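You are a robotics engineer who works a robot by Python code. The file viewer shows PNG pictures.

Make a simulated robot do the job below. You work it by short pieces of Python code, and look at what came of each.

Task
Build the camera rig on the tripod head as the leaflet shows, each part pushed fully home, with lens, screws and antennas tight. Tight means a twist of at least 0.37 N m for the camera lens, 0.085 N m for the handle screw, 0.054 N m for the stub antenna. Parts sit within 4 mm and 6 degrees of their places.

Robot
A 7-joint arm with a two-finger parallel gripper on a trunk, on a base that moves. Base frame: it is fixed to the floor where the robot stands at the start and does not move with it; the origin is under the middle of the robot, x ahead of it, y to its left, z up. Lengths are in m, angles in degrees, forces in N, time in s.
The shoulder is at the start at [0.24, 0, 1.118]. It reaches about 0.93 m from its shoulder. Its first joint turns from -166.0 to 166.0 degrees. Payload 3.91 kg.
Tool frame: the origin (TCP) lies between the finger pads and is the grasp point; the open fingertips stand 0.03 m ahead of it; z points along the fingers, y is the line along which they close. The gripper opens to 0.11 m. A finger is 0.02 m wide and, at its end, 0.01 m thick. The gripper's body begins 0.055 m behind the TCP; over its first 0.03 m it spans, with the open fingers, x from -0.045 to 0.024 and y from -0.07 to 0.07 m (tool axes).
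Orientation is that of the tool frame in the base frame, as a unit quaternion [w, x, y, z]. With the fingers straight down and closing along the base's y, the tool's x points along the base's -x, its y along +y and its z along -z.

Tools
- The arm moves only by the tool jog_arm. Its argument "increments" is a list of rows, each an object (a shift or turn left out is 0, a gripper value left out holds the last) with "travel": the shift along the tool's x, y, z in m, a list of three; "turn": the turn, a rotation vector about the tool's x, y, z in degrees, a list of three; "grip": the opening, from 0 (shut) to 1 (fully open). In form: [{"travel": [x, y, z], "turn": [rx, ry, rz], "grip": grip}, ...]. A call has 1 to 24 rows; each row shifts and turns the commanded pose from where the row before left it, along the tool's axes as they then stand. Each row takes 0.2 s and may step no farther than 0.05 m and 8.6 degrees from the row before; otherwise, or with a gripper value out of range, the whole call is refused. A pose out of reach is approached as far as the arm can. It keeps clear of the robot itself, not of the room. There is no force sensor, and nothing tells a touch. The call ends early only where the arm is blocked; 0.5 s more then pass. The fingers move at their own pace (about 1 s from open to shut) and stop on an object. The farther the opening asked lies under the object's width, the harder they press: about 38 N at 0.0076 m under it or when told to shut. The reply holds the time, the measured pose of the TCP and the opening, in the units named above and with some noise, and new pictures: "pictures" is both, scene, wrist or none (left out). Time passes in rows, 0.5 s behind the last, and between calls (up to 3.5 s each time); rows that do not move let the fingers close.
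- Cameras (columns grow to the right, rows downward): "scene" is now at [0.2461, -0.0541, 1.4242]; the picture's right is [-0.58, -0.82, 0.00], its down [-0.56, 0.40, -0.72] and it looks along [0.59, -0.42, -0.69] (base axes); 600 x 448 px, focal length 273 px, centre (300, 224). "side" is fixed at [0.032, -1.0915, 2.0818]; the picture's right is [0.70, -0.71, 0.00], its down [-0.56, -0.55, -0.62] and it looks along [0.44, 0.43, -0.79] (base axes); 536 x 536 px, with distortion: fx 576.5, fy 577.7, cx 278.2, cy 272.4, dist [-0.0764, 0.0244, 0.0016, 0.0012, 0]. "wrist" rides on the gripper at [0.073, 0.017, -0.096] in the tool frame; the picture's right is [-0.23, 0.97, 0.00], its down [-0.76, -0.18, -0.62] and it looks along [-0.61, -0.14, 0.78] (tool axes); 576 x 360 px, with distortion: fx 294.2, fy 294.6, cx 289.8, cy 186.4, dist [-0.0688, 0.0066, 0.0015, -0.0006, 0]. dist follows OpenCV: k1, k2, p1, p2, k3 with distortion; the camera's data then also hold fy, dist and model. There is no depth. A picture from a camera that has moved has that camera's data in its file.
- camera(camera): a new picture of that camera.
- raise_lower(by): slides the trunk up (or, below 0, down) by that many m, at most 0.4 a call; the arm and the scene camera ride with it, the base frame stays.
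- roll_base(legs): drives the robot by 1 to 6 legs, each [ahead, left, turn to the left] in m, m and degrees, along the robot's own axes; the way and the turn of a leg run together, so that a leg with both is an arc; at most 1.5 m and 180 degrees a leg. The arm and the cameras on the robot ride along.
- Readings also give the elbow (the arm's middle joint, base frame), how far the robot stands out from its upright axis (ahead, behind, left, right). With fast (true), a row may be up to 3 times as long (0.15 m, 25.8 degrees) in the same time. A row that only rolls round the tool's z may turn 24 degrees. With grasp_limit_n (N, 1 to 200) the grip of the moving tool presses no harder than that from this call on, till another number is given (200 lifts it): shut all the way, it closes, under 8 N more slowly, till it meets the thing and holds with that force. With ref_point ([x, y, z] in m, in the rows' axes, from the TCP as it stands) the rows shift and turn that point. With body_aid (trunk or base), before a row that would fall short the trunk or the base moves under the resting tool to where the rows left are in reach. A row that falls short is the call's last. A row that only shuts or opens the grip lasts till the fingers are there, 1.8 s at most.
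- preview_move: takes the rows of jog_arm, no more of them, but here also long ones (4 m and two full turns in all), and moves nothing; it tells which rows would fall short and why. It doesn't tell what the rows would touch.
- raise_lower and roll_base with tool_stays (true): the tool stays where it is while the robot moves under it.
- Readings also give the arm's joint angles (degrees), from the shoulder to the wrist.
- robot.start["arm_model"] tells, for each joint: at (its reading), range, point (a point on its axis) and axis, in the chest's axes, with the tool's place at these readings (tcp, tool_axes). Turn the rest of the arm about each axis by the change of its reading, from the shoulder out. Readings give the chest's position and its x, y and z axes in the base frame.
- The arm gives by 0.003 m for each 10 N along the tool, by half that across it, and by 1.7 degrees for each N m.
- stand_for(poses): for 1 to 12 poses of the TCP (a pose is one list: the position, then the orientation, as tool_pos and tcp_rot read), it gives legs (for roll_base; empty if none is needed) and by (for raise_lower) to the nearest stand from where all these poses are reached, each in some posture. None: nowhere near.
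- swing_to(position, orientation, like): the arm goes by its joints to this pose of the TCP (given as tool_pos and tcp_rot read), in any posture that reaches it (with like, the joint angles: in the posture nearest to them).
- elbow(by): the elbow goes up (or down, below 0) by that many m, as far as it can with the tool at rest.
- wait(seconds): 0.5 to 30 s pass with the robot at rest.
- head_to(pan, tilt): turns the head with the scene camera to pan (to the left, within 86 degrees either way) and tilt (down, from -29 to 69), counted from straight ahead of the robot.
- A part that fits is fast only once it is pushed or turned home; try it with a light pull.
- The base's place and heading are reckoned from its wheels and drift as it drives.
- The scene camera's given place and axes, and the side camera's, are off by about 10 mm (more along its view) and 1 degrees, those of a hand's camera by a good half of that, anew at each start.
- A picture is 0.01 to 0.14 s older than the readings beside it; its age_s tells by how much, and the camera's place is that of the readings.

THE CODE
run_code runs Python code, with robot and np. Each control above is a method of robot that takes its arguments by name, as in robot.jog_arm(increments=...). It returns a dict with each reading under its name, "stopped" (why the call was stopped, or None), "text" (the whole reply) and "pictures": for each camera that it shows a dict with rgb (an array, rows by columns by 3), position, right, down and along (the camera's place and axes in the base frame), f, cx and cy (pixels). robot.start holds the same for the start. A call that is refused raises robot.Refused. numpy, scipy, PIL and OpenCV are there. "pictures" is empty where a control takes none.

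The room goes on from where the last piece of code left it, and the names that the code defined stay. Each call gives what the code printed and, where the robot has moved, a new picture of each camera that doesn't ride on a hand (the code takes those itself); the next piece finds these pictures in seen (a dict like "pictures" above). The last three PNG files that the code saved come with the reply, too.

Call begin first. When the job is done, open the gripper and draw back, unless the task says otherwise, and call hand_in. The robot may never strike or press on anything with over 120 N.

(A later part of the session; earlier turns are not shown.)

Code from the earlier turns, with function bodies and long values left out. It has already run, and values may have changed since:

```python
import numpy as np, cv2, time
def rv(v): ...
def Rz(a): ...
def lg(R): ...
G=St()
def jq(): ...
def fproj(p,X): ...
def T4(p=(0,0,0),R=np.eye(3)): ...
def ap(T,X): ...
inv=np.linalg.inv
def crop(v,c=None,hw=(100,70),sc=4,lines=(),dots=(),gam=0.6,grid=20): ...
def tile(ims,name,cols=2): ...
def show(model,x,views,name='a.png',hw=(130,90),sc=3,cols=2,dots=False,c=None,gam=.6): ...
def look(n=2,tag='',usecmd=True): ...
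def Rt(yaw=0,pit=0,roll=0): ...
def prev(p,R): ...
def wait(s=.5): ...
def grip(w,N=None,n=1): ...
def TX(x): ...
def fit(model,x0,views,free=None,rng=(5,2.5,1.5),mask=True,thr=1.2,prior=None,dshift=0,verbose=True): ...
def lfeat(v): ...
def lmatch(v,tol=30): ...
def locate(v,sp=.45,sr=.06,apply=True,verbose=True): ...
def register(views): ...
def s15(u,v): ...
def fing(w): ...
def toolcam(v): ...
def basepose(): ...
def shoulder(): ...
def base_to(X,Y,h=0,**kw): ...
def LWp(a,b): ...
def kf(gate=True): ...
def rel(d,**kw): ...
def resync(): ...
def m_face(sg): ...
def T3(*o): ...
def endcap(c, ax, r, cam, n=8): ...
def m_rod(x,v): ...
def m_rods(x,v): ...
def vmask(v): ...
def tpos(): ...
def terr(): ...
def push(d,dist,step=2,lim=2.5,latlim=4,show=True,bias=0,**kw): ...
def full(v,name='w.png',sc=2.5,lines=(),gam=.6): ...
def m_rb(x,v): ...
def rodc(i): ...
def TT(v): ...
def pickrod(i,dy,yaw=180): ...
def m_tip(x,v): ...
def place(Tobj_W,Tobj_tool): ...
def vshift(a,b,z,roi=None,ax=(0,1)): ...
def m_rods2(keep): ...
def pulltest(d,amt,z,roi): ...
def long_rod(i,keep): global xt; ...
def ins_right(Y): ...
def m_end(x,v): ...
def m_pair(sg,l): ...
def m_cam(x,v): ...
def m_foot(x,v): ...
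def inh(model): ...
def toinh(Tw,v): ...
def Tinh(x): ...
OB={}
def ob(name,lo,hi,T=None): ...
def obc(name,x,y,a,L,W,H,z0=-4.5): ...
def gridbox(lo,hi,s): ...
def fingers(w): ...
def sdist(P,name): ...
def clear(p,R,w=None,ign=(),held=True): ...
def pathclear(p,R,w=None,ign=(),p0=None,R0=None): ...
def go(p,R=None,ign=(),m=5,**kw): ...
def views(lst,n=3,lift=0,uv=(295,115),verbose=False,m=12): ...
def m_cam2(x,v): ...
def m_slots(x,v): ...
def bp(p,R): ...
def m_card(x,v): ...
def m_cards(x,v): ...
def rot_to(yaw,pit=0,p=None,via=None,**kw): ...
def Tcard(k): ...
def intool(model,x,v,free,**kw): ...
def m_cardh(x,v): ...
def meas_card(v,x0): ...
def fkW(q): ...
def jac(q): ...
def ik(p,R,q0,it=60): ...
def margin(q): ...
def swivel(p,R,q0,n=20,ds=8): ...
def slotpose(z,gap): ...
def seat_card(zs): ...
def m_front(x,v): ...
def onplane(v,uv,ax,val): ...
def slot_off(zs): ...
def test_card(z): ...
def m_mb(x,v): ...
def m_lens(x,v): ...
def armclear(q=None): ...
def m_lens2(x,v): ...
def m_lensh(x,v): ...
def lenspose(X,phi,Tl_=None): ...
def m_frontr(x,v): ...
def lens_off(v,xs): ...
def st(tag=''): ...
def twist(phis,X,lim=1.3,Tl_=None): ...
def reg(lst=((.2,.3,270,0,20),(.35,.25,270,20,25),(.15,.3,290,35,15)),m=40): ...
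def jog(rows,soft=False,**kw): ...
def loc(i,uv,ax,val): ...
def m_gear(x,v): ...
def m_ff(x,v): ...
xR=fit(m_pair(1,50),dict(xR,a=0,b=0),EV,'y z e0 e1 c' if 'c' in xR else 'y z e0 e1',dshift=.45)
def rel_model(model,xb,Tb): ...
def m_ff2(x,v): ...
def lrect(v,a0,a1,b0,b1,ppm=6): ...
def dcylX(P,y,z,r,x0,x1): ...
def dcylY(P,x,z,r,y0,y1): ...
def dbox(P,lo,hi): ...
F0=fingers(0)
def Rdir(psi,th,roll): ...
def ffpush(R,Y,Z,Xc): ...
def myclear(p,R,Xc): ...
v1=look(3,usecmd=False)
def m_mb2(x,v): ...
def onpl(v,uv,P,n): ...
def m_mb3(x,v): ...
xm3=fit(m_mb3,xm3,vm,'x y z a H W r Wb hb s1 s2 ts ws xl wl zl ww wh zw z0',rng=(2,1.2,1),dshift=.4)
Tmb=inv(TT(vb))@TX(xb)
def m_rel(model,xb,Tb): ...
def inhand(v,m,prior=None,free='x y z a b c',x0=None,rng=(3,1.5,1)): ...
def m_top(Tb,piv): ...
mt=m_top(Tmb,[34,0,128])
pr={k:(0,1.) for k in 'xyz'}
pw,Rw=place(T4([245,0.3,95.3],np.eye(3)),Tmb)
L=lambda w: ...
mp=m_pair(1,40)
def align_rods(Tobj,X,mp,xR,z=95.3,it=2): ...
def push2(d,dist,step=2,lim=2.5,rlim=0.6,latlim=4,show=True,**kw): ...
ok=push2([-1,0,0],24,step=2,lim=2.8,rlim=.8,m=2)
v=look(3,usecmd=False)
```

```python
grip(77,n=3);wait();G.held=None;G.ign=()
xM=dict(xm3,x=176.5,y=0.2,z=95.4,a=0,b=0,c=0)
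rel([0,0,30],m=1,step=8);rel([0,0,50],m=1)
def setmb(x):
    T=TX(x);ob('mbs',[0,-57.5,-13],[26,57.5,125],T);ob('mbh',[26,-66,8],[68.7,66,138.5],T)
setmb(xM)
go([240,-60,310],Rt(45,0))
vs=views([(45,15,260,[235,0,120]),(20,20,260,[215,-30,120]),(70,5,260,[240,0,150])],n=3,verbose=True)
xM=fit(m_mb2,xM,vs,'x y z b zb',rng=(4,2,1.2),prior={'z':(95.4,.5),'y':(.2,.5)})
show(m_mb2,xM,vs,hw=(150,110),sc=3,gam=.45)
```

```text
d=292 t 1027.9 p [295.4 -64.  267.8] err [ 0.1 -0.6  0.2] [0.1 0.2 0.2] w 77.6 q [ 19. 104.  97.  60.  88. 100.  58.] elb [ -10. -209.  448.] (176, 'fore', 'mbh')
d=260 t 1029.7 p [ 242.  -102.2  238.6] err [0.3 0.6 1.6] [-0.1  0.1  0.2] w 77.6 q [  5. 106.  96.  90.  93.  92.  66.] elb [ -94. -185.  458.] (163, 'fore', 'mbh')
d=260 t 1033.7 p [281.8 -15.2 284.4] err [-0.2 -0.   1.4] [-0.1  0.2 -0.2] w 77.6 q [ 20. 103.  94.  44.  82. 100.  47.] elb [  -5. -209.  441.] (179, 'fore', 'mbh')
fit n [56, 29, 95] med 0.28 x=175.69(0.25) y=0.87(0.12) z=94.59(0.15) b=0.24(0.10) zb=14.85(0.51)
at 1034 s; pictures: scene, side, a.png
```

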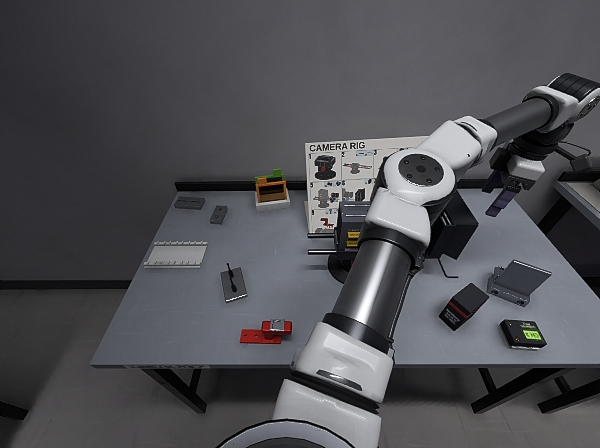

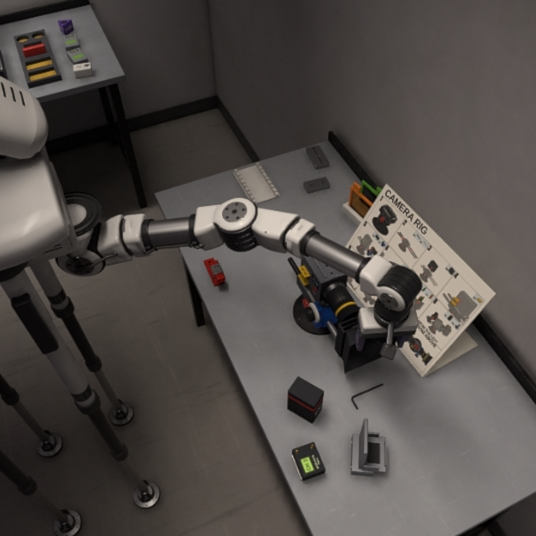

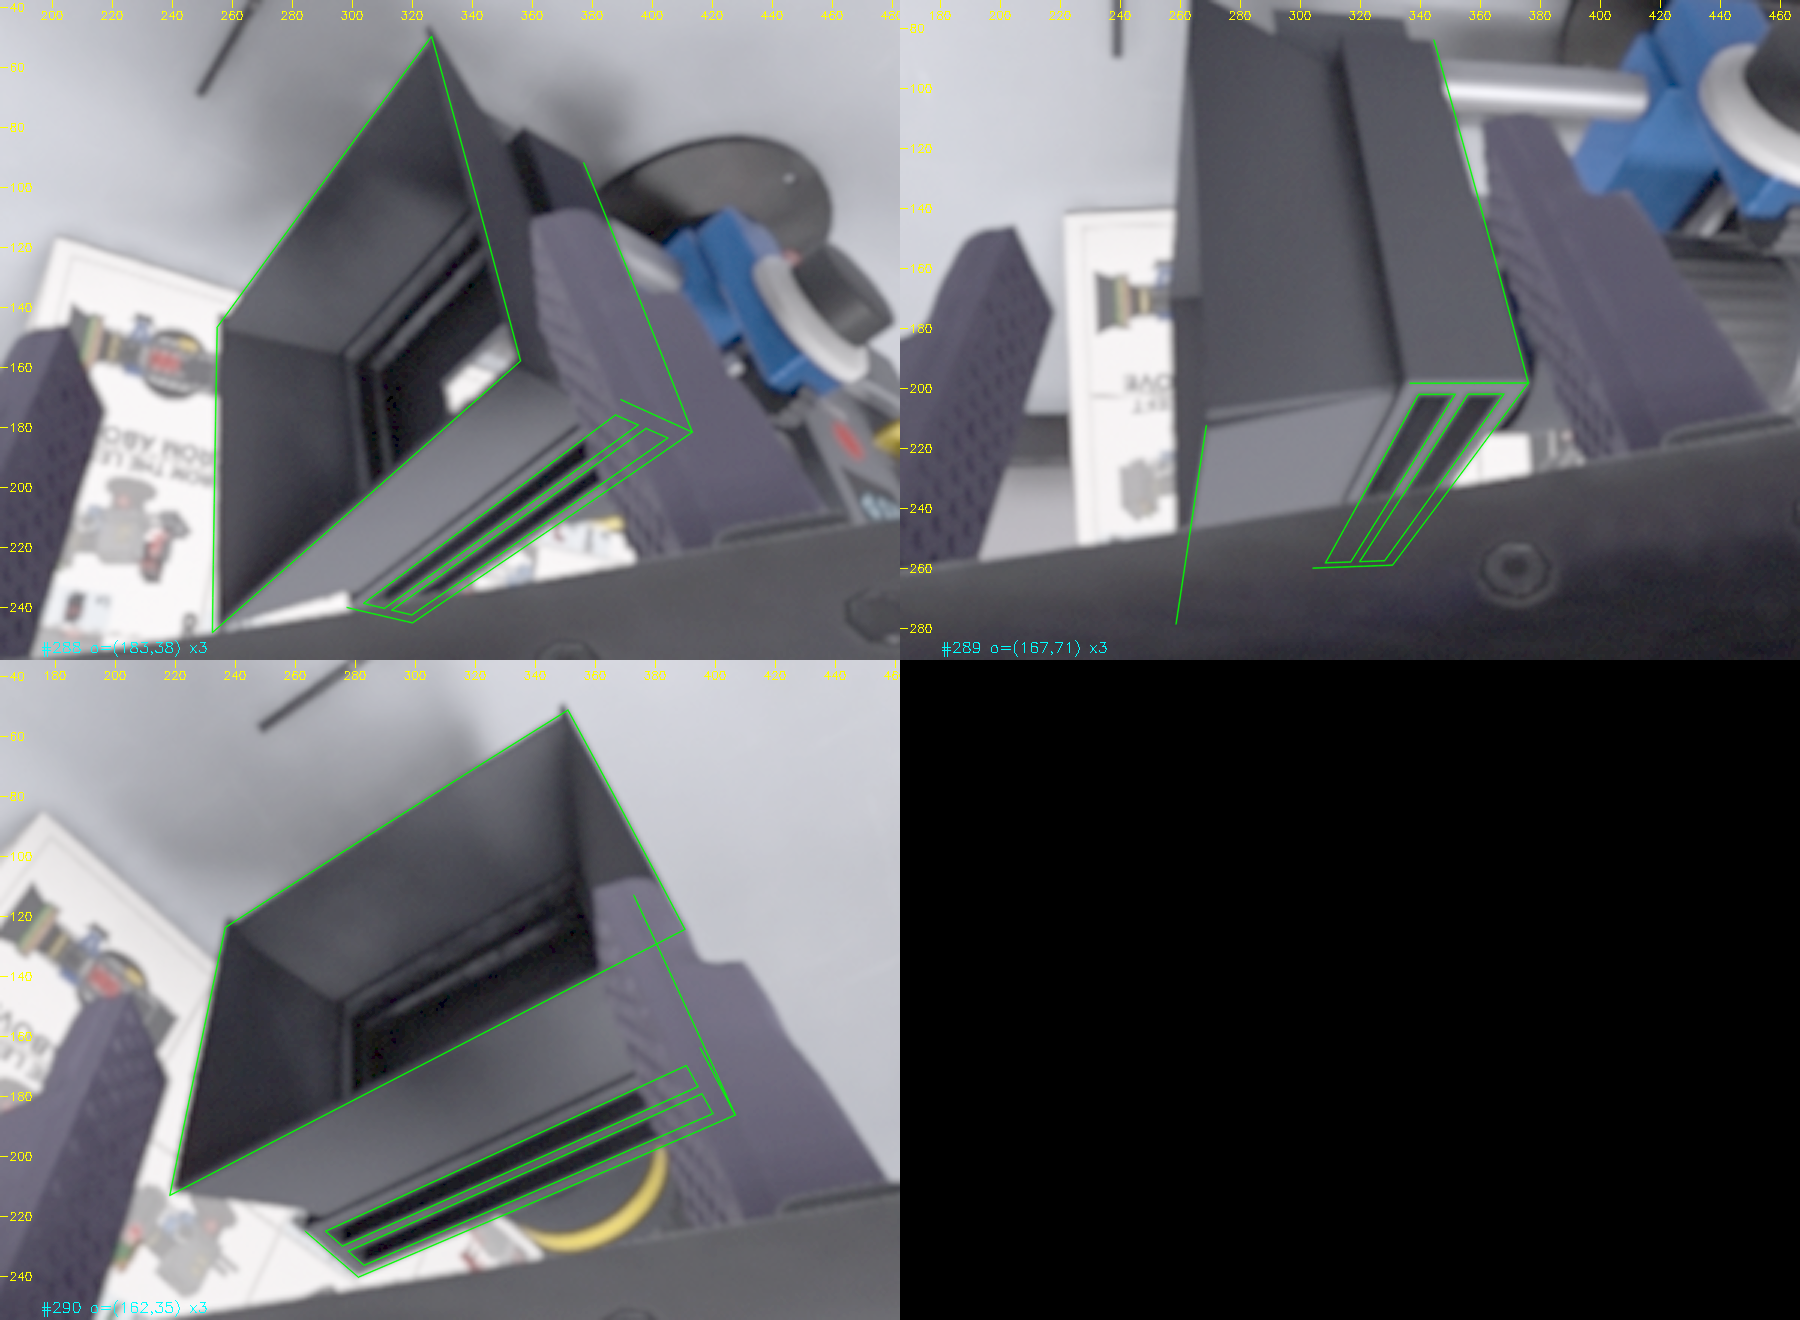

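```python
go([260,-130,300],Rt(70,0));grip(0,N=20);go([260,-130,300],Rt(140,0));go([260,-130,300],Rt(205,0));st()
Rp=Rdir(25,28,0)
tip=Rp[:,2]*30
P=F0@Rp.T-tip+[0,5,111];m=(P[:,2]>108)&(P[:,2]<112);dx=244.5-P[m,0].min();pp=-tip+[dx+7,5,111]
print(pp,P[m][P[m,0].argmin()],clear(pp,Rp,0))
for d in (0,-32):
    print(clear(pp+[d,0,0],Rp,0,ign=('mbh',)))
go([270,-120,250],Rt(205,-30));go(pp-Rp[:,2]*60+[0,0,30],Rp);st()
for d in (0,-32):
    q=ik(pp+[d,0,0],Rp,jq());print(q.round(0),armclear(q),prev(pp+[d,0,0],Rp))
```

```text
t 1043.5 p [ 259.  -129.9  300.5] err [-1.   0.1  0.5] [-0.2  0.2  0.2] w 0.0 q [   4.  111.   93.   81.   69.   90. -110.] elb [ -95. -196.  490.] (218, 'fore', 'mbh')
[271.3608 -19.0067 125.0841] [ -8.6663  -0.0772 109.2341] [(np.float64(-7.3), 'palm', 'bplate'), (np.float64(3.9), 'fing', 'mbh'), (np.float64(5.9), 'palm', 'mbh')]
[(np.float64(-7.3), 'palm', 'bplate'), (np.float64(12.0), 'palm', 'battery'), (np.float64(32.8), 'palm', 'mbs')]
[(np.float64(2.9), 'palm', 'bplate'), (np.float64(12.1), 'fing', 'rodRn'), (np.float64(14.6), 'fing', 'mbs')]
 t 1046.5 p [294.4 -67.  185.3] err [0.6 0.  1.9] [-0.2  0.1 -0.1] w 0.0 q [  31.  106.  127.   76.  114.   98. -129.] elb [  46. -242.  442.] (133, 'fore', 'bplate')
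[  29.  100.  131.   70.  118.   91. -129.] [(67, 'fore', 'bplate'), (75, 'fore', 'mbh'), (78, 'fore', 'battery')] every row is in reach
[  24.  102.  131.   78.  118.   92. -132.] [(66, 'fore', 'mbh'), (68, 'fore', 'battery'), (78, 'fore', 'bplate')] every row is in reach
at 1046 s; pictures: scene, side
```

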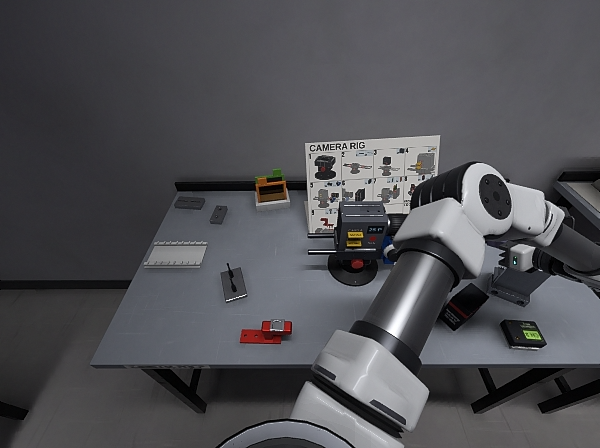

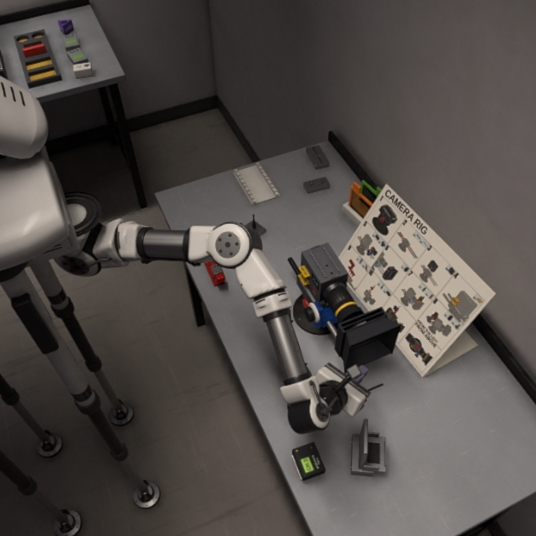

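```python
print(OB['bplate'][1:],inv(OB['bplate'][0])[:3,3],OB['battery'][1:])
res=[]
for psi in (25,30,35,40,50):
  for th in (30,35,40,45,50):
    for Y in (-5,0,5):
      R=Rdir(psi,th,0);tip=R[:,2]*30;P=F0@R.T-tip+[0,Y,111];m=(P[:,2]>108)&(P[:,2]<112);dx=244.5-P[m,0].min();p=-tip+[dx,Y,111]
      c1=[c for c in clear(p+[6,0,0],R,0,ign=('mbh',))];c2=clear(p,R,0,ign=('fing:mbh',))
      res.append((min(c1[0][0],c2[0][0]),psi,th,Y,P[m][P[m,0].argmin()][1].round(0),c1[0],c2[0]))
res.sort(reverse=True,key=lambda a:a[0])
for r in res[:40:2]: print(r)
```

```text
(array([-46. , -40. ,  -4.5]), array([ 46. ,  40. , 125.5])) [408. -75.   0.] (array([-42.5, -27.5,  -4.5]), array([ 42.5,  27.5, 100.5]))
(np.float64(14.5), 50, 40, -5, np.float64(-13.0), (np.float64(14.7), 'palm', 'bplate'), (np.float64(14.5), 'palm', 'mbh'))
(np.float64(10.1), 50, 35, 5, np.float64(-3.0), (np.float64(10.1), 'palm', 'bplate'), (np.float64(12.1), 'palm', 'bplate'))
(np.float64(8.2), 50, 45, -5, np.float64(-14.0), (np.float64(22.7), 'palm', 'bplate'), (np.float64(8.2), 'palm', 'mbh'))
(np.float64(7.1), 40, 40, -5, np.float64(-12.0), (np.float64(9.1), 'palm', 'bplate'), (np.float64(7.1), 'palm', 'mbh'))
(np.float64(5.3), 40, 35, 5, np.float64(-2.0), (np.float64(5.3), 'palm', 'bplate'), (np.float64(6.0), 'palm', 'mbh'))
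(np.float64(4.6), 40, 40, 0, np.float64(-7.0), (np.float64(11.2), 'palm', 'bplate'), (np.float64(4.6), 'palm', 'mbh'))
(np.float64(3.8), 50, 45, 5, np.float64(-4.0), (np.float64(26.7), 'palm', 'bplate'), (np.float64(3.8), 'palm', 'mbh'))
(np.float64(2.8), 35, 35, 5, np.float64(-2.0), (np.float64(2.8), 'palm', 'bplate'), (np.float64(3.0), 'palm', 'mbh'))
(np.float64(1.9), 30, 40, -5, np.float64(-11.0), (np.float64(6.0), 'palm', 'bplate'), (np.float64(1.9), 'palm', 'mbh'))
(np.float64(1.7), 35, 35, -5, np.float64(-12.0), (np.float64(1.7), 'palm', 'bplate'), (np.float64(3.0), 'palm', 'bplate'))
(np.float64(1.7), 40, 35, -5, np.float64(-12.0), (np.float64(1.7), 'palm', 'bplate'), (np.float64(5.5), 'palm', 'bplate'))
(np.float64(1.0), 40, 40, 5, np.float64(-2.0), (np.float64(12.5), 'palm', 'bplate'), (np.float64(1.0), 'palm', 'mbh'))
(np.float64(0.4), 40, 45, -5, np.float64(-13.0), (np.float64(16.6), 'palm', 'bplate'), (np.float64(0.4), 'palm', 'mbh'))
(np.float64(0.3), 50, 30, -5, np.float64(-13.0), (np.float64(0.3), 'palm', 'bplate'), (np.float64(0.3), 'palm', 'bplate'))
(np.float64(-0.0), 35, 40, 0, np.float64(-7.0), (np.float64(8.7), 'palm', 'bplate'), (np.float64(-0.0), 'palm', 'mbh'))
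(np.float64(-0.4), 25, 35, -5, np.float64(-10.0), (np.float64(-0.4), 'palm', 'bplate'), (np.float64(1.7), 'palm', 'bplate'))
(np.float64(-0.5), 30, 35, 5, np.float64(-1.0), (np.float64(1.7), 'palm', 'bplate'), (np.float64(-0.5), 'palm', 'mbh'))
(np.float64(-0.9), 30, 40, 0, np.float64(-6.0), (np.float64(7.2), 'palm', 'bplate'), (np.float64(-0.9), 'palm', 'mbh'))
(np.float64(-1.4), 50, 50, 0, np.float64(-9.0), (np.float64(32.0), 'palm', 'bplate'), (np.float64(-1.4), 'palm', 'mbh'))
(np.float64(-1.6), 30, 45, -5, np.float64(-11.0), (np.float64(14.3), 'palm', 'bplate'), (np.float64(-1.6), 'palm', 'mbh'))
at 1046 s; pictures: none, as the robot has not moved
```

```python
go([290,-120,270],Rt(205,-30));go([330,-120,280],Rt(180,0));grip(100,N=200)
B0=np.array([408,-75,50.])
vp=views([(180,0,260,B0),(150,-15,260,B0),(240,10,260,B0),(240,30,240,B0-[0,0,30]),(120,0,260,B0),(60,0,260,B0),(60,25,230,B0-[0,0,30]),(0,10,260,B0)],n=3,verbose=True)
tile([crop(w,B0,(150,110),2,gam=.8) for w in vp],'a.png',3)
```

```text
180 0 [407.8439 -42.0231 186.3202] would fall short: row 1 (row 1: the arm is stretched; short by 0.032 m and 0.0 degrees; no clear posture reaches the last pose from here; it does with
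d=260 t 1053.5 p [407.5 -76.7 191.3] err [1.2 1.1 1. ] [-0.2  0.1  0.4] w 100.3 q [ 27.  97. 100.  53.  90.  77. -51.] elb [  35. -226.  402.] (125, 'fore', 'mbh')
d=268 t 1057.7 p [355.6 -44.6 185.3] err [-0.1 -0.3  0.2] [-0.4  0.2  0.1] w 100.3 q [  23.   93.   94.   41.   76.   85. -124.] elb [  16. -213.  383.] (92, 'fore', 'mbh')
no room 240 30 [(np.float64(-21.3), 'fing', 'mbh'), (np.float64(-21.2), 'palm', 'mbh'), (np.float64(-8.9), 'wcam', 'mbs')]
120 0 [436.4808 -58.3764 186.3202] would fall short: row 2, 3, 4, 5 (row 2: the arm is stretched; short by 0.008 m and 9.0 degrees; no clear posture reaches the last pose from here; it 
60 0 [436.6369 -91.3532 186.3202] would fall short: row 2, 3, 4, 5, 6 (row 2: joint 3, 7 at its end (1 is at the shoulder); short by 0.003 m and 4.0 degrees; no clear posture reaches t
60 25 [ 475.235  -112.3555  120.5263] would fall short: row 1, 2, 3, 4, 5, 6 (row 1: the arm is stretched; short by 0.008 m and 8.0 degrees; no clear posture reaches the last pose from her
0 10 [ 408.1561 -131.1477  178.5228] would fall short: row 2, 3, 4 (row 2: joint 5, 7 at its end (1 is at the shoulder); short by 0.005 m and 5.0 degrees; another posture of the arm reach
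at 1058 s; pictures: scene, side, a.png
```

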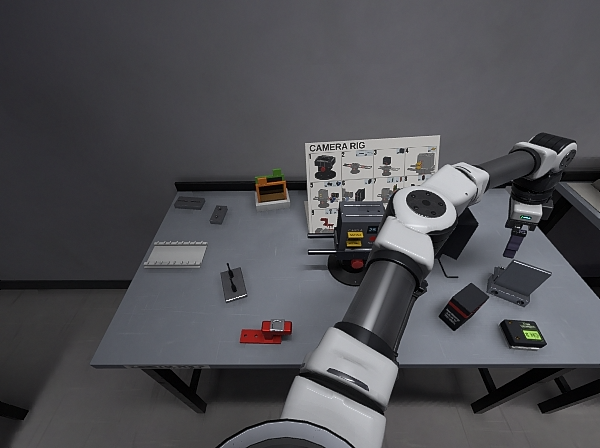

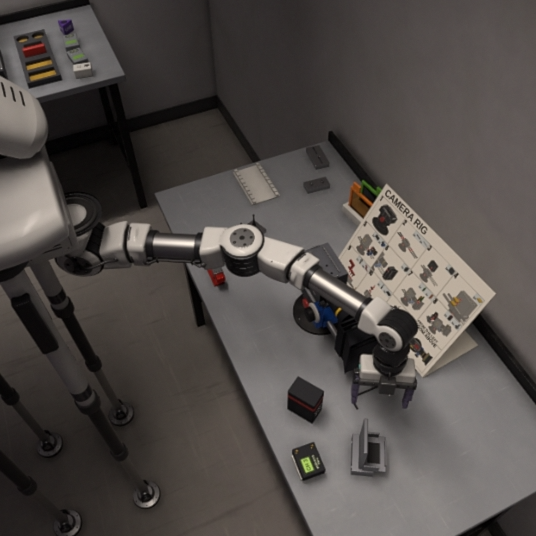

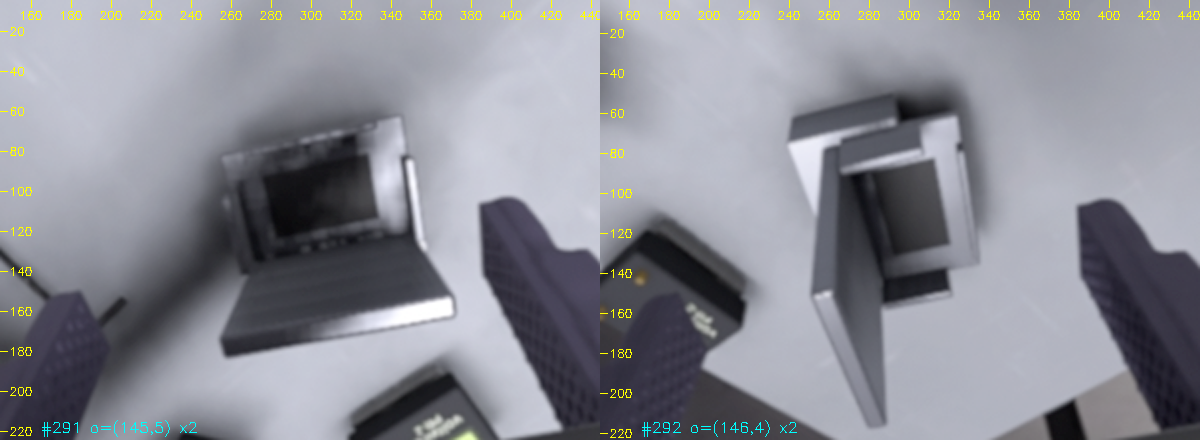

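```python
A,e=T3(291,257.5,177,292,256.5,150);B,e2=T3(291,371.5,156.5,292,284,216);print(A,e,B,e2,np.linalg.norm(B-A),np.degrees(np.arctan2(*(B-A)[[1,0]])))
for o in ((291,256,83,292,324,61),(291,345,63,292,334,136)): print(T3(*o))
ang=np.degrees(np.arctan2(*(B-A)[[1,0]]));C=(A+B)/2
Tbp=T4([C[0],C[1],0],Rz(ang))
ob('bplate',[-46,-30,-4.5],[46,58,48],Tbp);ob('bpup',[-41,-5,0],[41,5,C[2]+1],Tbp)
res=[]
for psi in (25,30,35,40,50,60):
  for th in (15,20,25,30,35,40):
   for roll in (0,90,-90):
    for Y in (0,):
      R=Rdir(psi,th,roll);tip=R[:,2]*30;P=F0@R.T-tip+[0,Y,111];m=(P[:,2]>108)&(P[:,2]<112);dx=244.5-P[m,0].min();p=-tip+[dx,Y,111]
      c1=clear(p+[6,0,0],R,0,ign=('mbh',));c2=clear(p,R,0,ign=('fing:mbh',));c3=clear(p-[24,0,0],R,0,ign=('mbh','mbs'))
      res.append((min(c1[0][0],c2[0][0],c3[0][0]),psi,th,roll,P[m][P[m,0].argmin()][1].round(0),c1[0],c2[0],c3[0]))
res.sort(reverse=True,key=lambda a:a[0])
for r in res[:16]: print(str(r).replace('np.float64',''))
```

```text
[371.1288 -81.5525 121.1092] [0.9003 0.9003] [ 437.8791 -121.022   120.7121] [0.7718 0.7718] 77.54740083664078 -30.595865366953166
(array([397.3798, -31.5098,  24.81  ]), array([0.3014, 0.3014]))
(array([467.7659, -73.5381,  27.2794]), array([1.1188, 1.1188]))
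((13.9), 60, 35, 0, (-9.0), ((23.8), 'palm', 'bpup'), ((26.0), 'palm', 'mbh'), ((13.9), 'fing', 'rodRn'))
((13.9), 60, 40, 0, (-9.0), ((33.5), 'palm', 'bpup'), ((19.7), 'palm', 'mbh'), ((13.9), 'fing', 'rodRn'))
((13.7), 50, 35, 0, (-8.0), ((22.6), 'palm', 'bpup'), ((17.3), 'palm', 'mbh'), ((13.7), 'fing', 'rodRn'))
((12.4), 60, 30, 0, (-9.0), ((12.4), 'palm', 'bpup'), ((15.3), 'palm', 'bpup'), ((13.9), 'fing', 'rodRn'))
((12.1), 50, 30, 0, (-8.0), ((12.1), 'palm', 'bpup'), ((13.6), 'palm', 'bpup'), ((13.9), 'fing', 'rodRn'))
((11.1), 50, 40, 0, (-8.0), ((32.4), 'palm', 'bpup'), ((11.1), 'palm', 'mbh'), ((13.6), 'fing', 'rodRn'))
((10.9), 40, 30, 0, (-7.0), ((10.9), 'palm', 'bpup'), ((11.6), 'palm', 'bpup'), ((13.4), 'fing', 'rodRn'))
((10.0), 40, 35, 0, (-7.0), ((19.5), 'palm', 'bpup'), ((10.0), 'palm', 'mbh'), ((13.4), 'fing', 'rodRn'))
((8.9), 60, 40, -90, (-9.0), ((8.9), 'palm', 'bpup'), ((9.7), 'palm', 'mbh'), ((14.6), 'fing', 'rodRn'))
((7.1), 35, 30, 0, (-7.0), ((7.1), 'palm', 'bpup'), ((10.0), 'palm', 'bpup'), ((13.2), 'fing', 'rodRn'))
((5.9), 35, 35, 0, (-7.0), ((17.2), 'palm', 'bpup'), ((5.9), 'palm', 'mbh'), ((13.2), 'fing', 'rodRn'))
((5.7), 50, 40, -90, (-8.0), ((8.6), 'palm', 'bpup'), ((5.7), 'palm', 'mbh'), ((14.3), 'fing', 'rodRn'))
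((5.0), 30, 30, 0, (-6.0), ((5.0), 'palm', 'bpup'), ((6.9), 'palm', 'bpup'), ((12.7), 'fing', 'rodRn'))
((4.6), 40, 40, 0, (-7.0), ((29.8), 'palm', 'bpup'), ((4.6), 'palm', 'mbh'), ((13.4), 'fing', 'rodRn'))
((4.5), 30, 35, 0, (-6.0), ((15.8), 'palm', 'bpup'), ((4.5), 'palm', 'mbh'), ((12.9), 'fing', 'rodRn'))
((4.0), 25, 30, 0, (-5.0), ((4.0), 'palm', 'bpup'), ((5.0), 'palm', 'bpup'), ((12.3), 'fing', 'rodRn'))
at 1058 s; pictures: none, as the robot has not moved
```

```python
Rp=Rdir(40,32,0);tip=Rp[:,2]*30;P=F0@Rp.T-tip+[0,1,112];m=(P[:,2]>108)&(P[:,2]<112);dx=244.5-P[m,0].min();pp=-tip+[dx+6,1,112]
print(pp,clear(pp,Rp,0),clear(pp,Rp,0,ign=('fing:mbh',)))
rel([0,-30,60]);grip(0,N=20)
go([330,-90,240],Rt(220,-25));go(pp-Rp[:,2]*50+[0,0,25],Rp);st()
for d in (0,-32):
    q=ik(pp+[d,0,0],Rp,jq());print(q.round(0),armclear(q),prev(pp+[d,0,0],Rp))
go(pp,m=1,step=12);wait();st()
v0=look(2)
ok=push2([-1,0,0],40,step=2,lim=4.0,rlim=1.2,ign='mbh mbs');print(ok)
v=look(3,usecmd=False);tile([crop(w,(280,130),(190,120),2.4,gam=.5) for w in (v0,v)],'a.png')
```

```text
[273.8326 -18.4893 127.8976] [(np.float64(1.2), 'fing', 'mbh'), (np.float64(14.9), 'palm', 'bpup'), (np.float64(16.1), 'palm', 'mbh')] [(np.float64(14.9), 'palm', 'bpup'), (np.float64(16.1), 'palm', 'mbh'), (np.float64(19.2), 'palm', 'battery')]
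 t 1066.5 p [302.8 -50.8 177.8] err [ 1.6  0.2 -1.5] [0.  0.4 0.1] w 0.2 q [  37.  100.  126.   54.  106.  103. -126.] elb [  81. -261.  404.] (116, 'fore', 'bpup')
[  34.   96.  128.   53.  109.   98. -127.] [(64, 'fore', 'bpup'), (71, 'fore', 'mbh'), (100, 'fore', 'mbs')] every row is in reach
[  28.   99.  128.   64.  109.   98. -131.] [(56, 'fore', 'mbh'), (71, 'fore', 'bpup'), (85, 'fore', 'mbs')] every row is in reach
 t 1068.5 p [274.5 -18.9 128.9] err [ 0.6 -0.4  0.9] [-0.1  0.3  0.1] w 0.2 q [  34.   96.  128.   54.  109.   98. -127.] elb [  67. -247.  378.] (65, 'fore', 'bpup')
s 2.0 at [271.8 -19.5 127.2] lag -0.0 lat [ 0.  -1.  -0.7] drot [ 0.1 -0.1 -0. ] w 0.2
s 4.0 at [270.7 -19.3 127.9] lag 0.9 lat [ 0.  -0.8  0. ] drot [ 0.1 -0.  -0.1] w 0.2
s 6.0 at [268.2 -18.9 126.8] lag 0.4 lat [ 0.  -0.4 -1.1] drot [ 0.1  0.  -0.1] w 0.2
s 8.0 at [267.2 -18.4 127.4] lag 1.4 lat [ 0.   0.1 -0.5] drot [ 0.1 -0.1 -0.1] w 0.2
s 10.0 at [264.3 -19.2 127.4] lag 0.4 lat [ 0.  -0.7 -0.5] drot [-0.1 -0.1 -0.1] w 0.2
s 12.0 at [263.  -18.7 127.5] lag 1.2 lat [ 0.  -0.2 -0.4] drot [ 0.  -0.1 -0. ] w 0.2
s 14.0 at [261.3 -19.  127.8] lag 1.5 lat [ 0.  -0.5 -0.1] drot [ 0.1 -0.1 -0.1] w 0.2
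s 16.0 at [259.6 -19.1 126.7] lag 1.7 lat [ 0.  -0.6 -1.2] drot [ 0.  -0.  -0.1] w 0.2
s 18.0 at [256.7 -19.1 127.7] lag 0.8 lat [ 0.  -0.6 -0.2] drot [ 0.  -0.1 -0.1] w 0.2
s 20.0 at [255.8 -19.1 128. ] lag 2.0 lat [ 0.  -0.6  0.1] drot [ 0.1 -0.  -0.1] w 0.2
s 22.0 at [253.5 -19.3 127.3] lag 1.6 lat [ 0.  -0.8 -0.6] drot [ 0.1 -0.1 -0. ] w 0.2
s 24.0 at [250.7 -19.5 127.7] lag 0.8 lat [ 0.  -1.  -0.2] drot [ 0.  -0.1 -0. ] w 0.2
s 26.0 at [248.2 -19.3 127.4] lag 0.4 lat [ 0.  -0.8 -0.5] drot [ 0.  -0.  -0.1] w 0.2
s 28.0 at [246.7 -19.6 127.2] lag 0.9 lat [ 0.  -1.1 -0.7] drot [ 0.1 -0.1 -0.1] w 0.2
s 30.0 at [244.6 -18.8 127.1] lag 0.7 lat [ 0.  -0.3 -0.8] drot [ 0.1 -0.  -0.1] w 0.2
s 32.0 at [244.3 -19.3 127.3] lag 2.4 lat [ 0.  -0.8 -0.6] drot [-0.1 -0.2 -0.2] w 0.2
s 34.0 at [243.9 -20.5 127.7] lag 4.0 lat [ 0.  -2.  -0.2] drot [-0.1 -0.3 -0.2] w 0.2
False
at 1077 s; pictures: scene, side, a.png
```

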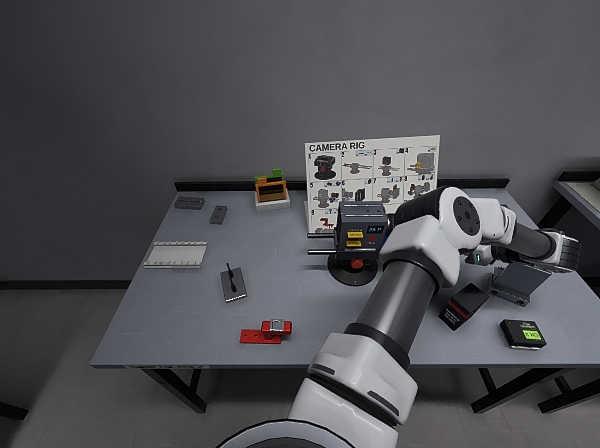

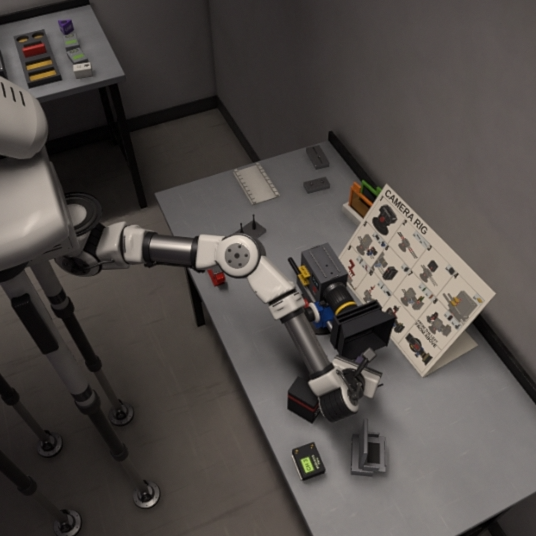

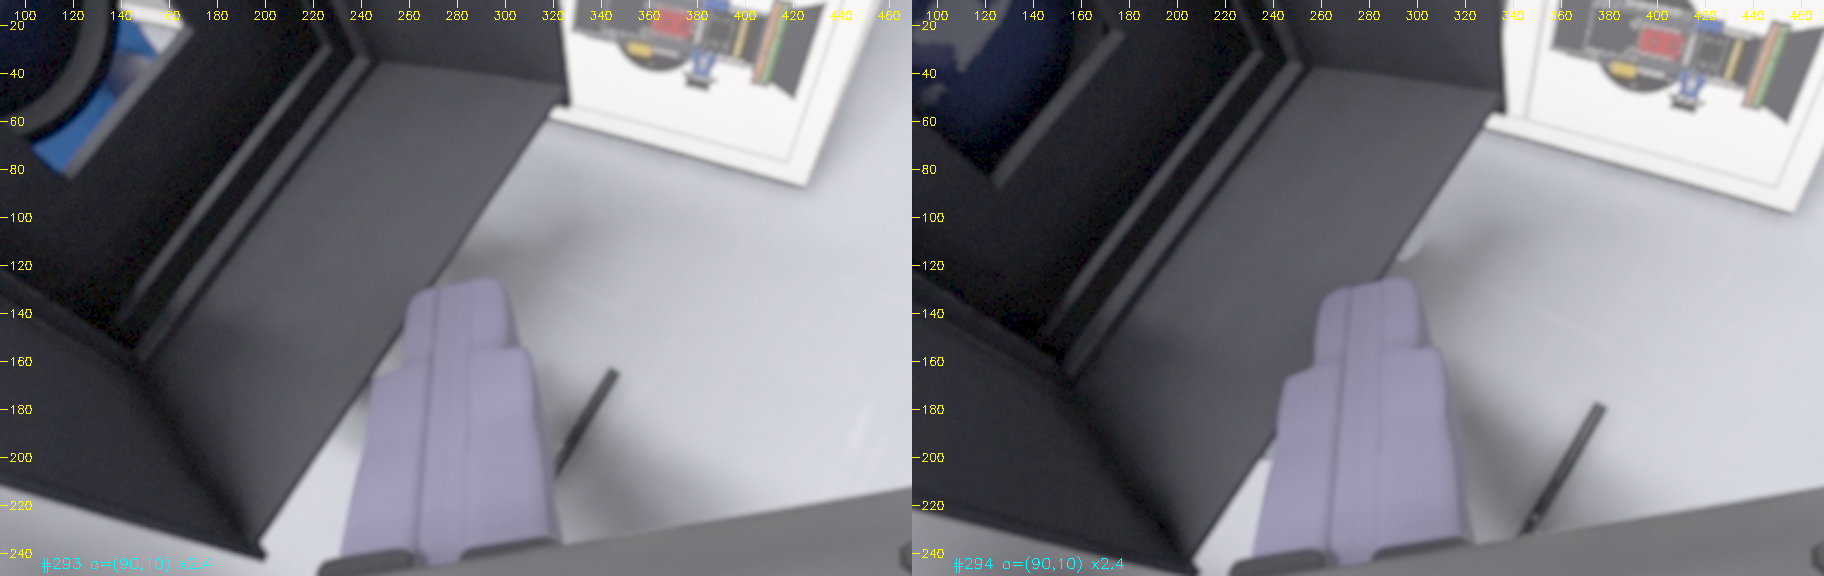

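```python
push2([-1,0,0],2,step=1,lim=6.5,rlim=1.2,ign='mbh mbs')
rel([14,0,0],ign='mbh mbs',step=5,free=False)
xM.update(x=154.5,y=0.3,z=95.3,b=0);setmb(xM)
go(G.p-Rp[:,2]*50+[0,0,25],m=3)
go([270,-100,270],Rt(215,-20));go([230,-60,310],Rt(180,0));grip(90,N=200)
vs=views([(180,0,220,[160,0,215]),(180,-25,220,[156,-20,200]),(90,0,220,[165,0,220]),(0,0,220,[160,-20,210]),(0,25,230,[155,-50,140])],n=3,verbose=True)
xM=fit(m_mb2,xM,vs,'x y z a b',rng=(4,2,1.2),dshift=.5)
show(m_mb2,xM,vs,hw=(150,100),sc=3,gam=.45)
```

```text
s 1.0 at [243.3 -20.5 127.3] lag 4.5 lat [ 0.  -2.  -0.6] drot [ 0.  -0.1 -0.2] w 0.2
s 2.0 at [242.8 -19.9 127.6] lag 5.0 lat [ 0.  -1.5 -0.3] drot [ 0.1 -0.1 -0.2] w 0.2
d=220 t 1087.3 p [158.8  15.7 315.5] err [ 2.  -0.7  0.5] [-0.2 -0.1  0.3] w 90.0 q [ -3. 106.  90.  63.  76.  98. -62.] elb [-139. -183.  464.] (216, 'fore', 'body')
d=220 t 1089.3 p [153.  -46.7 297.9] err [0.3 0.5 0.3] [-0.2 -0.1  0.3] w 90.0 q [-14. 110.  89. 100.  95.  86. -88.] elb [-203. -191.  488.] (200, 'fore', 'mbh')
d=220 t 1094.0 p [182.7   3.2 319.6] err [ 1.1 -0.1 -0.4] [-0.1  0.2  0.2] w 90.0 q [  0. 104.  86.  62.  79. 100.  26.] elb [-120. -180.  457.] (213, 'fore', 'body')
d=220 t 1098.2 p [163.7 -35.6 309.9] err [ 0.4  0.8 -0.1] [-0.3  0.4  0.2] w 90.0 q [ -6. 101.  81.  76.  81. 102. 108.] elb [-159. -175.  441.] (203, 'fore', 'body')
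d=230 t 1101.4 p [ 158.4 -114.6  229.6] err [ 0.8  0.2 -0.5] [-0.3  0.1  0.1] w 90.0 q [-13. 104.  92. 113. 102.  87.  79.] elb [-202. -181.  455.] (168, 'fore', 'mbh')
fit n [96, 81, 119, 105, 32] med 0.16 x=152.29(0.32) y=0.85(0.46) z=94.65(0.31) a=-0.35(0.05) b=0.25(0.07)
 shifts [[0.2, -0.7, 0.2], [-0.0, -0.5, -0.2], [-0.5, 0.3, -0.1], [0.6, 0.5, 0.4], [-0.1, 0.1, -0.3]]
at 1101 s; pictures: scene, side, a.png
```

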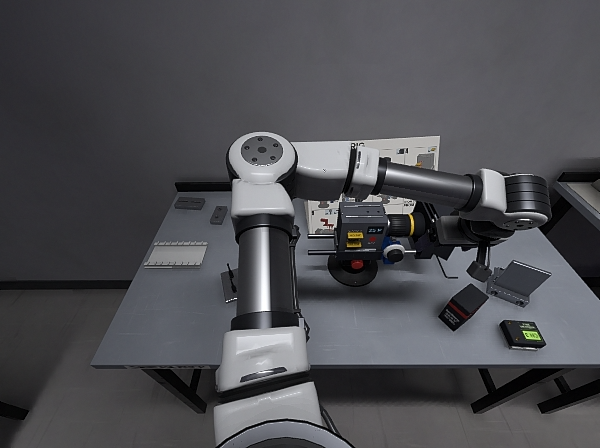

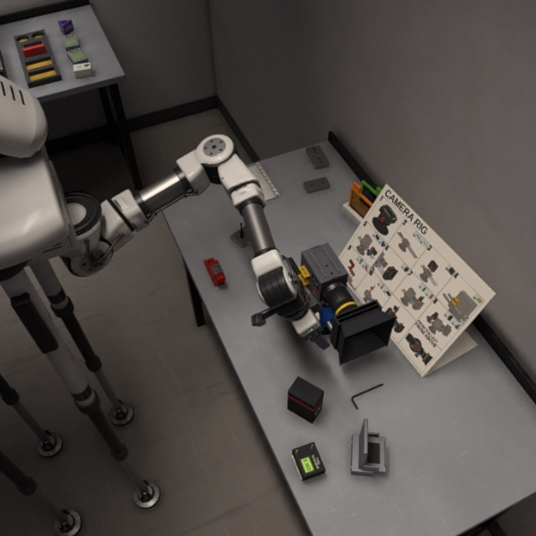

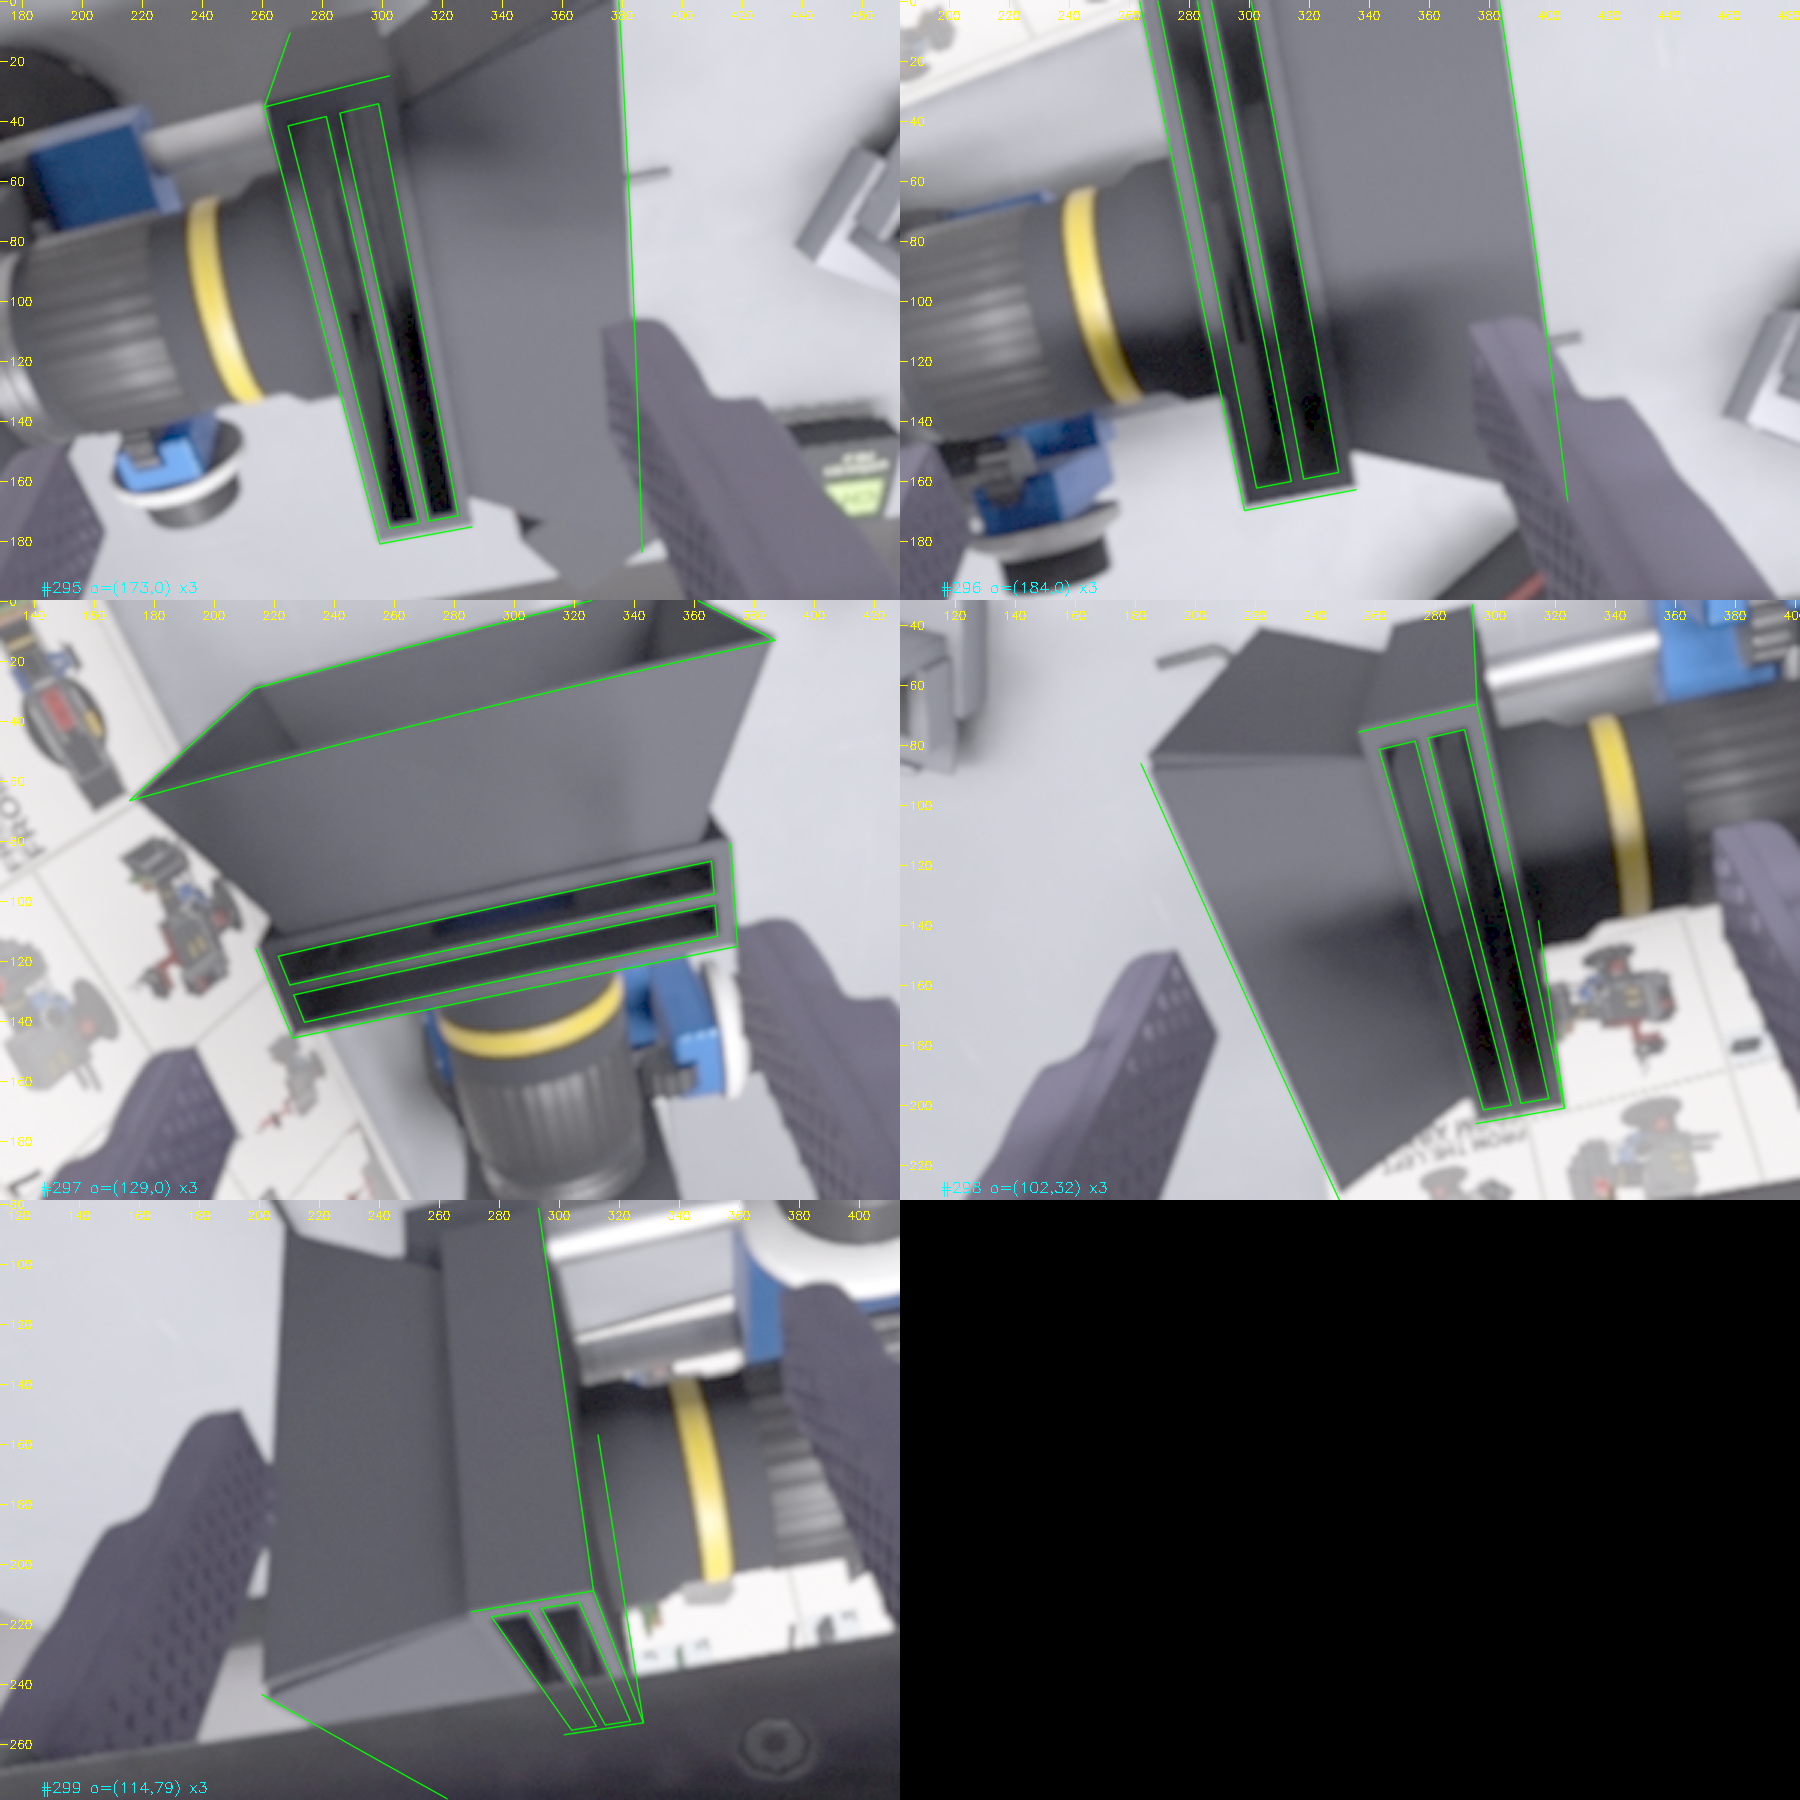

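```python
setmb(xM);ob('lensf',[135,-32.5,135.5],[152,32.5,200.5])
go([130,-110,290],Rt(45,0));grip(0,N=20)
Rq=Rt(90,-20);print(Rq[:,2].round(2))
P=F0@Rq.T;tipx=P[:,0].max();pq=np.array([152.3-tipx-5,-56,146-P[:,2].min()]);print(pq,clear(pq,Rq,0))
go(pq+[-25,0,110],Rq);go(pq,m=2,step=15);wait();st()
v0=look(3)
def relpose(v):
    a=fit(m_mb2,xM,[v],'x y a',rng=(2,1.2),verbose=False);return a['x'],a['y'],a['a']
ok=push2([1,0,0],11,step=1.5,lim=2.0,rlim=1,ign='mbs mbh')
v1=look(3,usecmd=False)
go(pq,ign='mbs mbh',step=4,free=False);wait();v2=look(3)
tile([crop(w,(290,125),(200,125),2.4,gam=.5) for w in (v0,v1,v2)],'a.png')
```

```text
[ 0.34 -0.   -0.94]
[127.6425 -56.     177.611 ] [(np.float64(3.7), 'fing', 'lensf'), (np.float64(4.9), 'fing', 'mbs'), (np.float64(6.0), 'fing', 'lens')]
 t 1112.5 p [126.5 -55.3 177.1] err [-1.1  0.7 -0.5] [-0.2  0.  -0.2] w 0.2 q [-26.  90.  89.  99.  84.  72.  17.] elb [-280. -188.  365.] (94, 'fore', 'body')
Traceback (most recent call last):
  File "code143", line 9, in <module>
    ok=push2([1,0,0],11,step=1.5,lim=2.0,rlim=1,ign='mbs mbh')
  File "code134", line 4, in push2
    s=min(dist,s+step);go(p0+d*s,step=min(step,4),free=False,**kw);e,r=terr();lag=-e@d;lat=e-d*(e@d)
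                       ~~^^^^^^^^^^^^^^^^^^^^^^^^^^^^^^^^^^^^^^^^^
  File "code51", line 54, in go
    if c[0]<m: raise Stop('too near %s going to %s'%(c,p.round(1)))
               ^^^^^^^^^^^^^^^^^^^^^^^^^^^^^^^^^^^^^^^^^^^^^^^^^^^^
Stop: too near (np.float64(3.4), 'fing', 'lensf', 1.0) going to [129.1 -56.  177.6]
at 1112 s; pictures: scene, side
```

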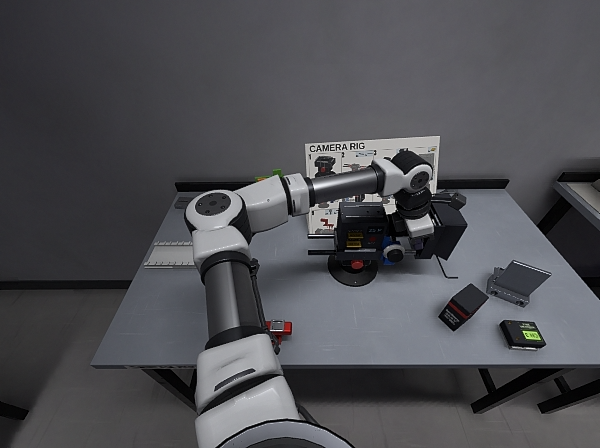

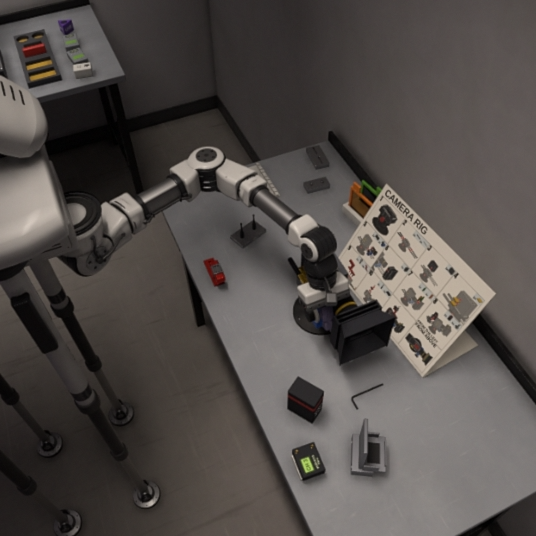

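```python
ok=push2([1,0,0],12,step=1.5,lim=1.8,rlim=1,ign='mbs mbh',m=2)
v1=look(3,usecmd=False)
go(pq,ign='mbs mbh',step=4,free=False,m=2);wait();v2=look(3)
tile([crop(w,(290,125),(200,125),2.4,gam=.5) for w in (v0,v1,v2)],'a.png')
```

```text
s 1.5 at [128.8 -56.9 177.5] lag 0.4 lat [ 0.  -0.9 -0.1] drot [-0. -0. -0.] w 0.2
s 3.0 at [129.9 -56.4 177.5] lag 0.7 lat [ 0.  -0.4 -0.1] drot [-0. -0.  0.] w 0.2
s 4.5 at [132.6 -56.  176.6] lag -0.4 lat [ 0.  0. -1.] drot [-0.1 -0.1 -0. ] w 0.2
s 6.0 at [134.2 -55.4 177.6] lag -0.5 lat [ 0.   0.6 -0. ] drot [ 0. -0. -0.] w 0.2
s 7.5 at [134.8 -55.6 177.3] lag 0.3 lat [ 0.   0.4 -0.3] drot [ 0.1 -0.   0. ] w 0.2
s 9.0 at [136.  -55.4 177.4] lag 0.6 lat [ 0.   0.6 -0.3] drot [0.  0.1 0.1] w 0.2
s 10.5 at [136.  -55.3 177.5] lag 2.1 lat [ 0.   0.7 -0.1] drot [0.  0.1 0.1] w 0.2
at 1118 s; pictures: scene, side, a.png
```

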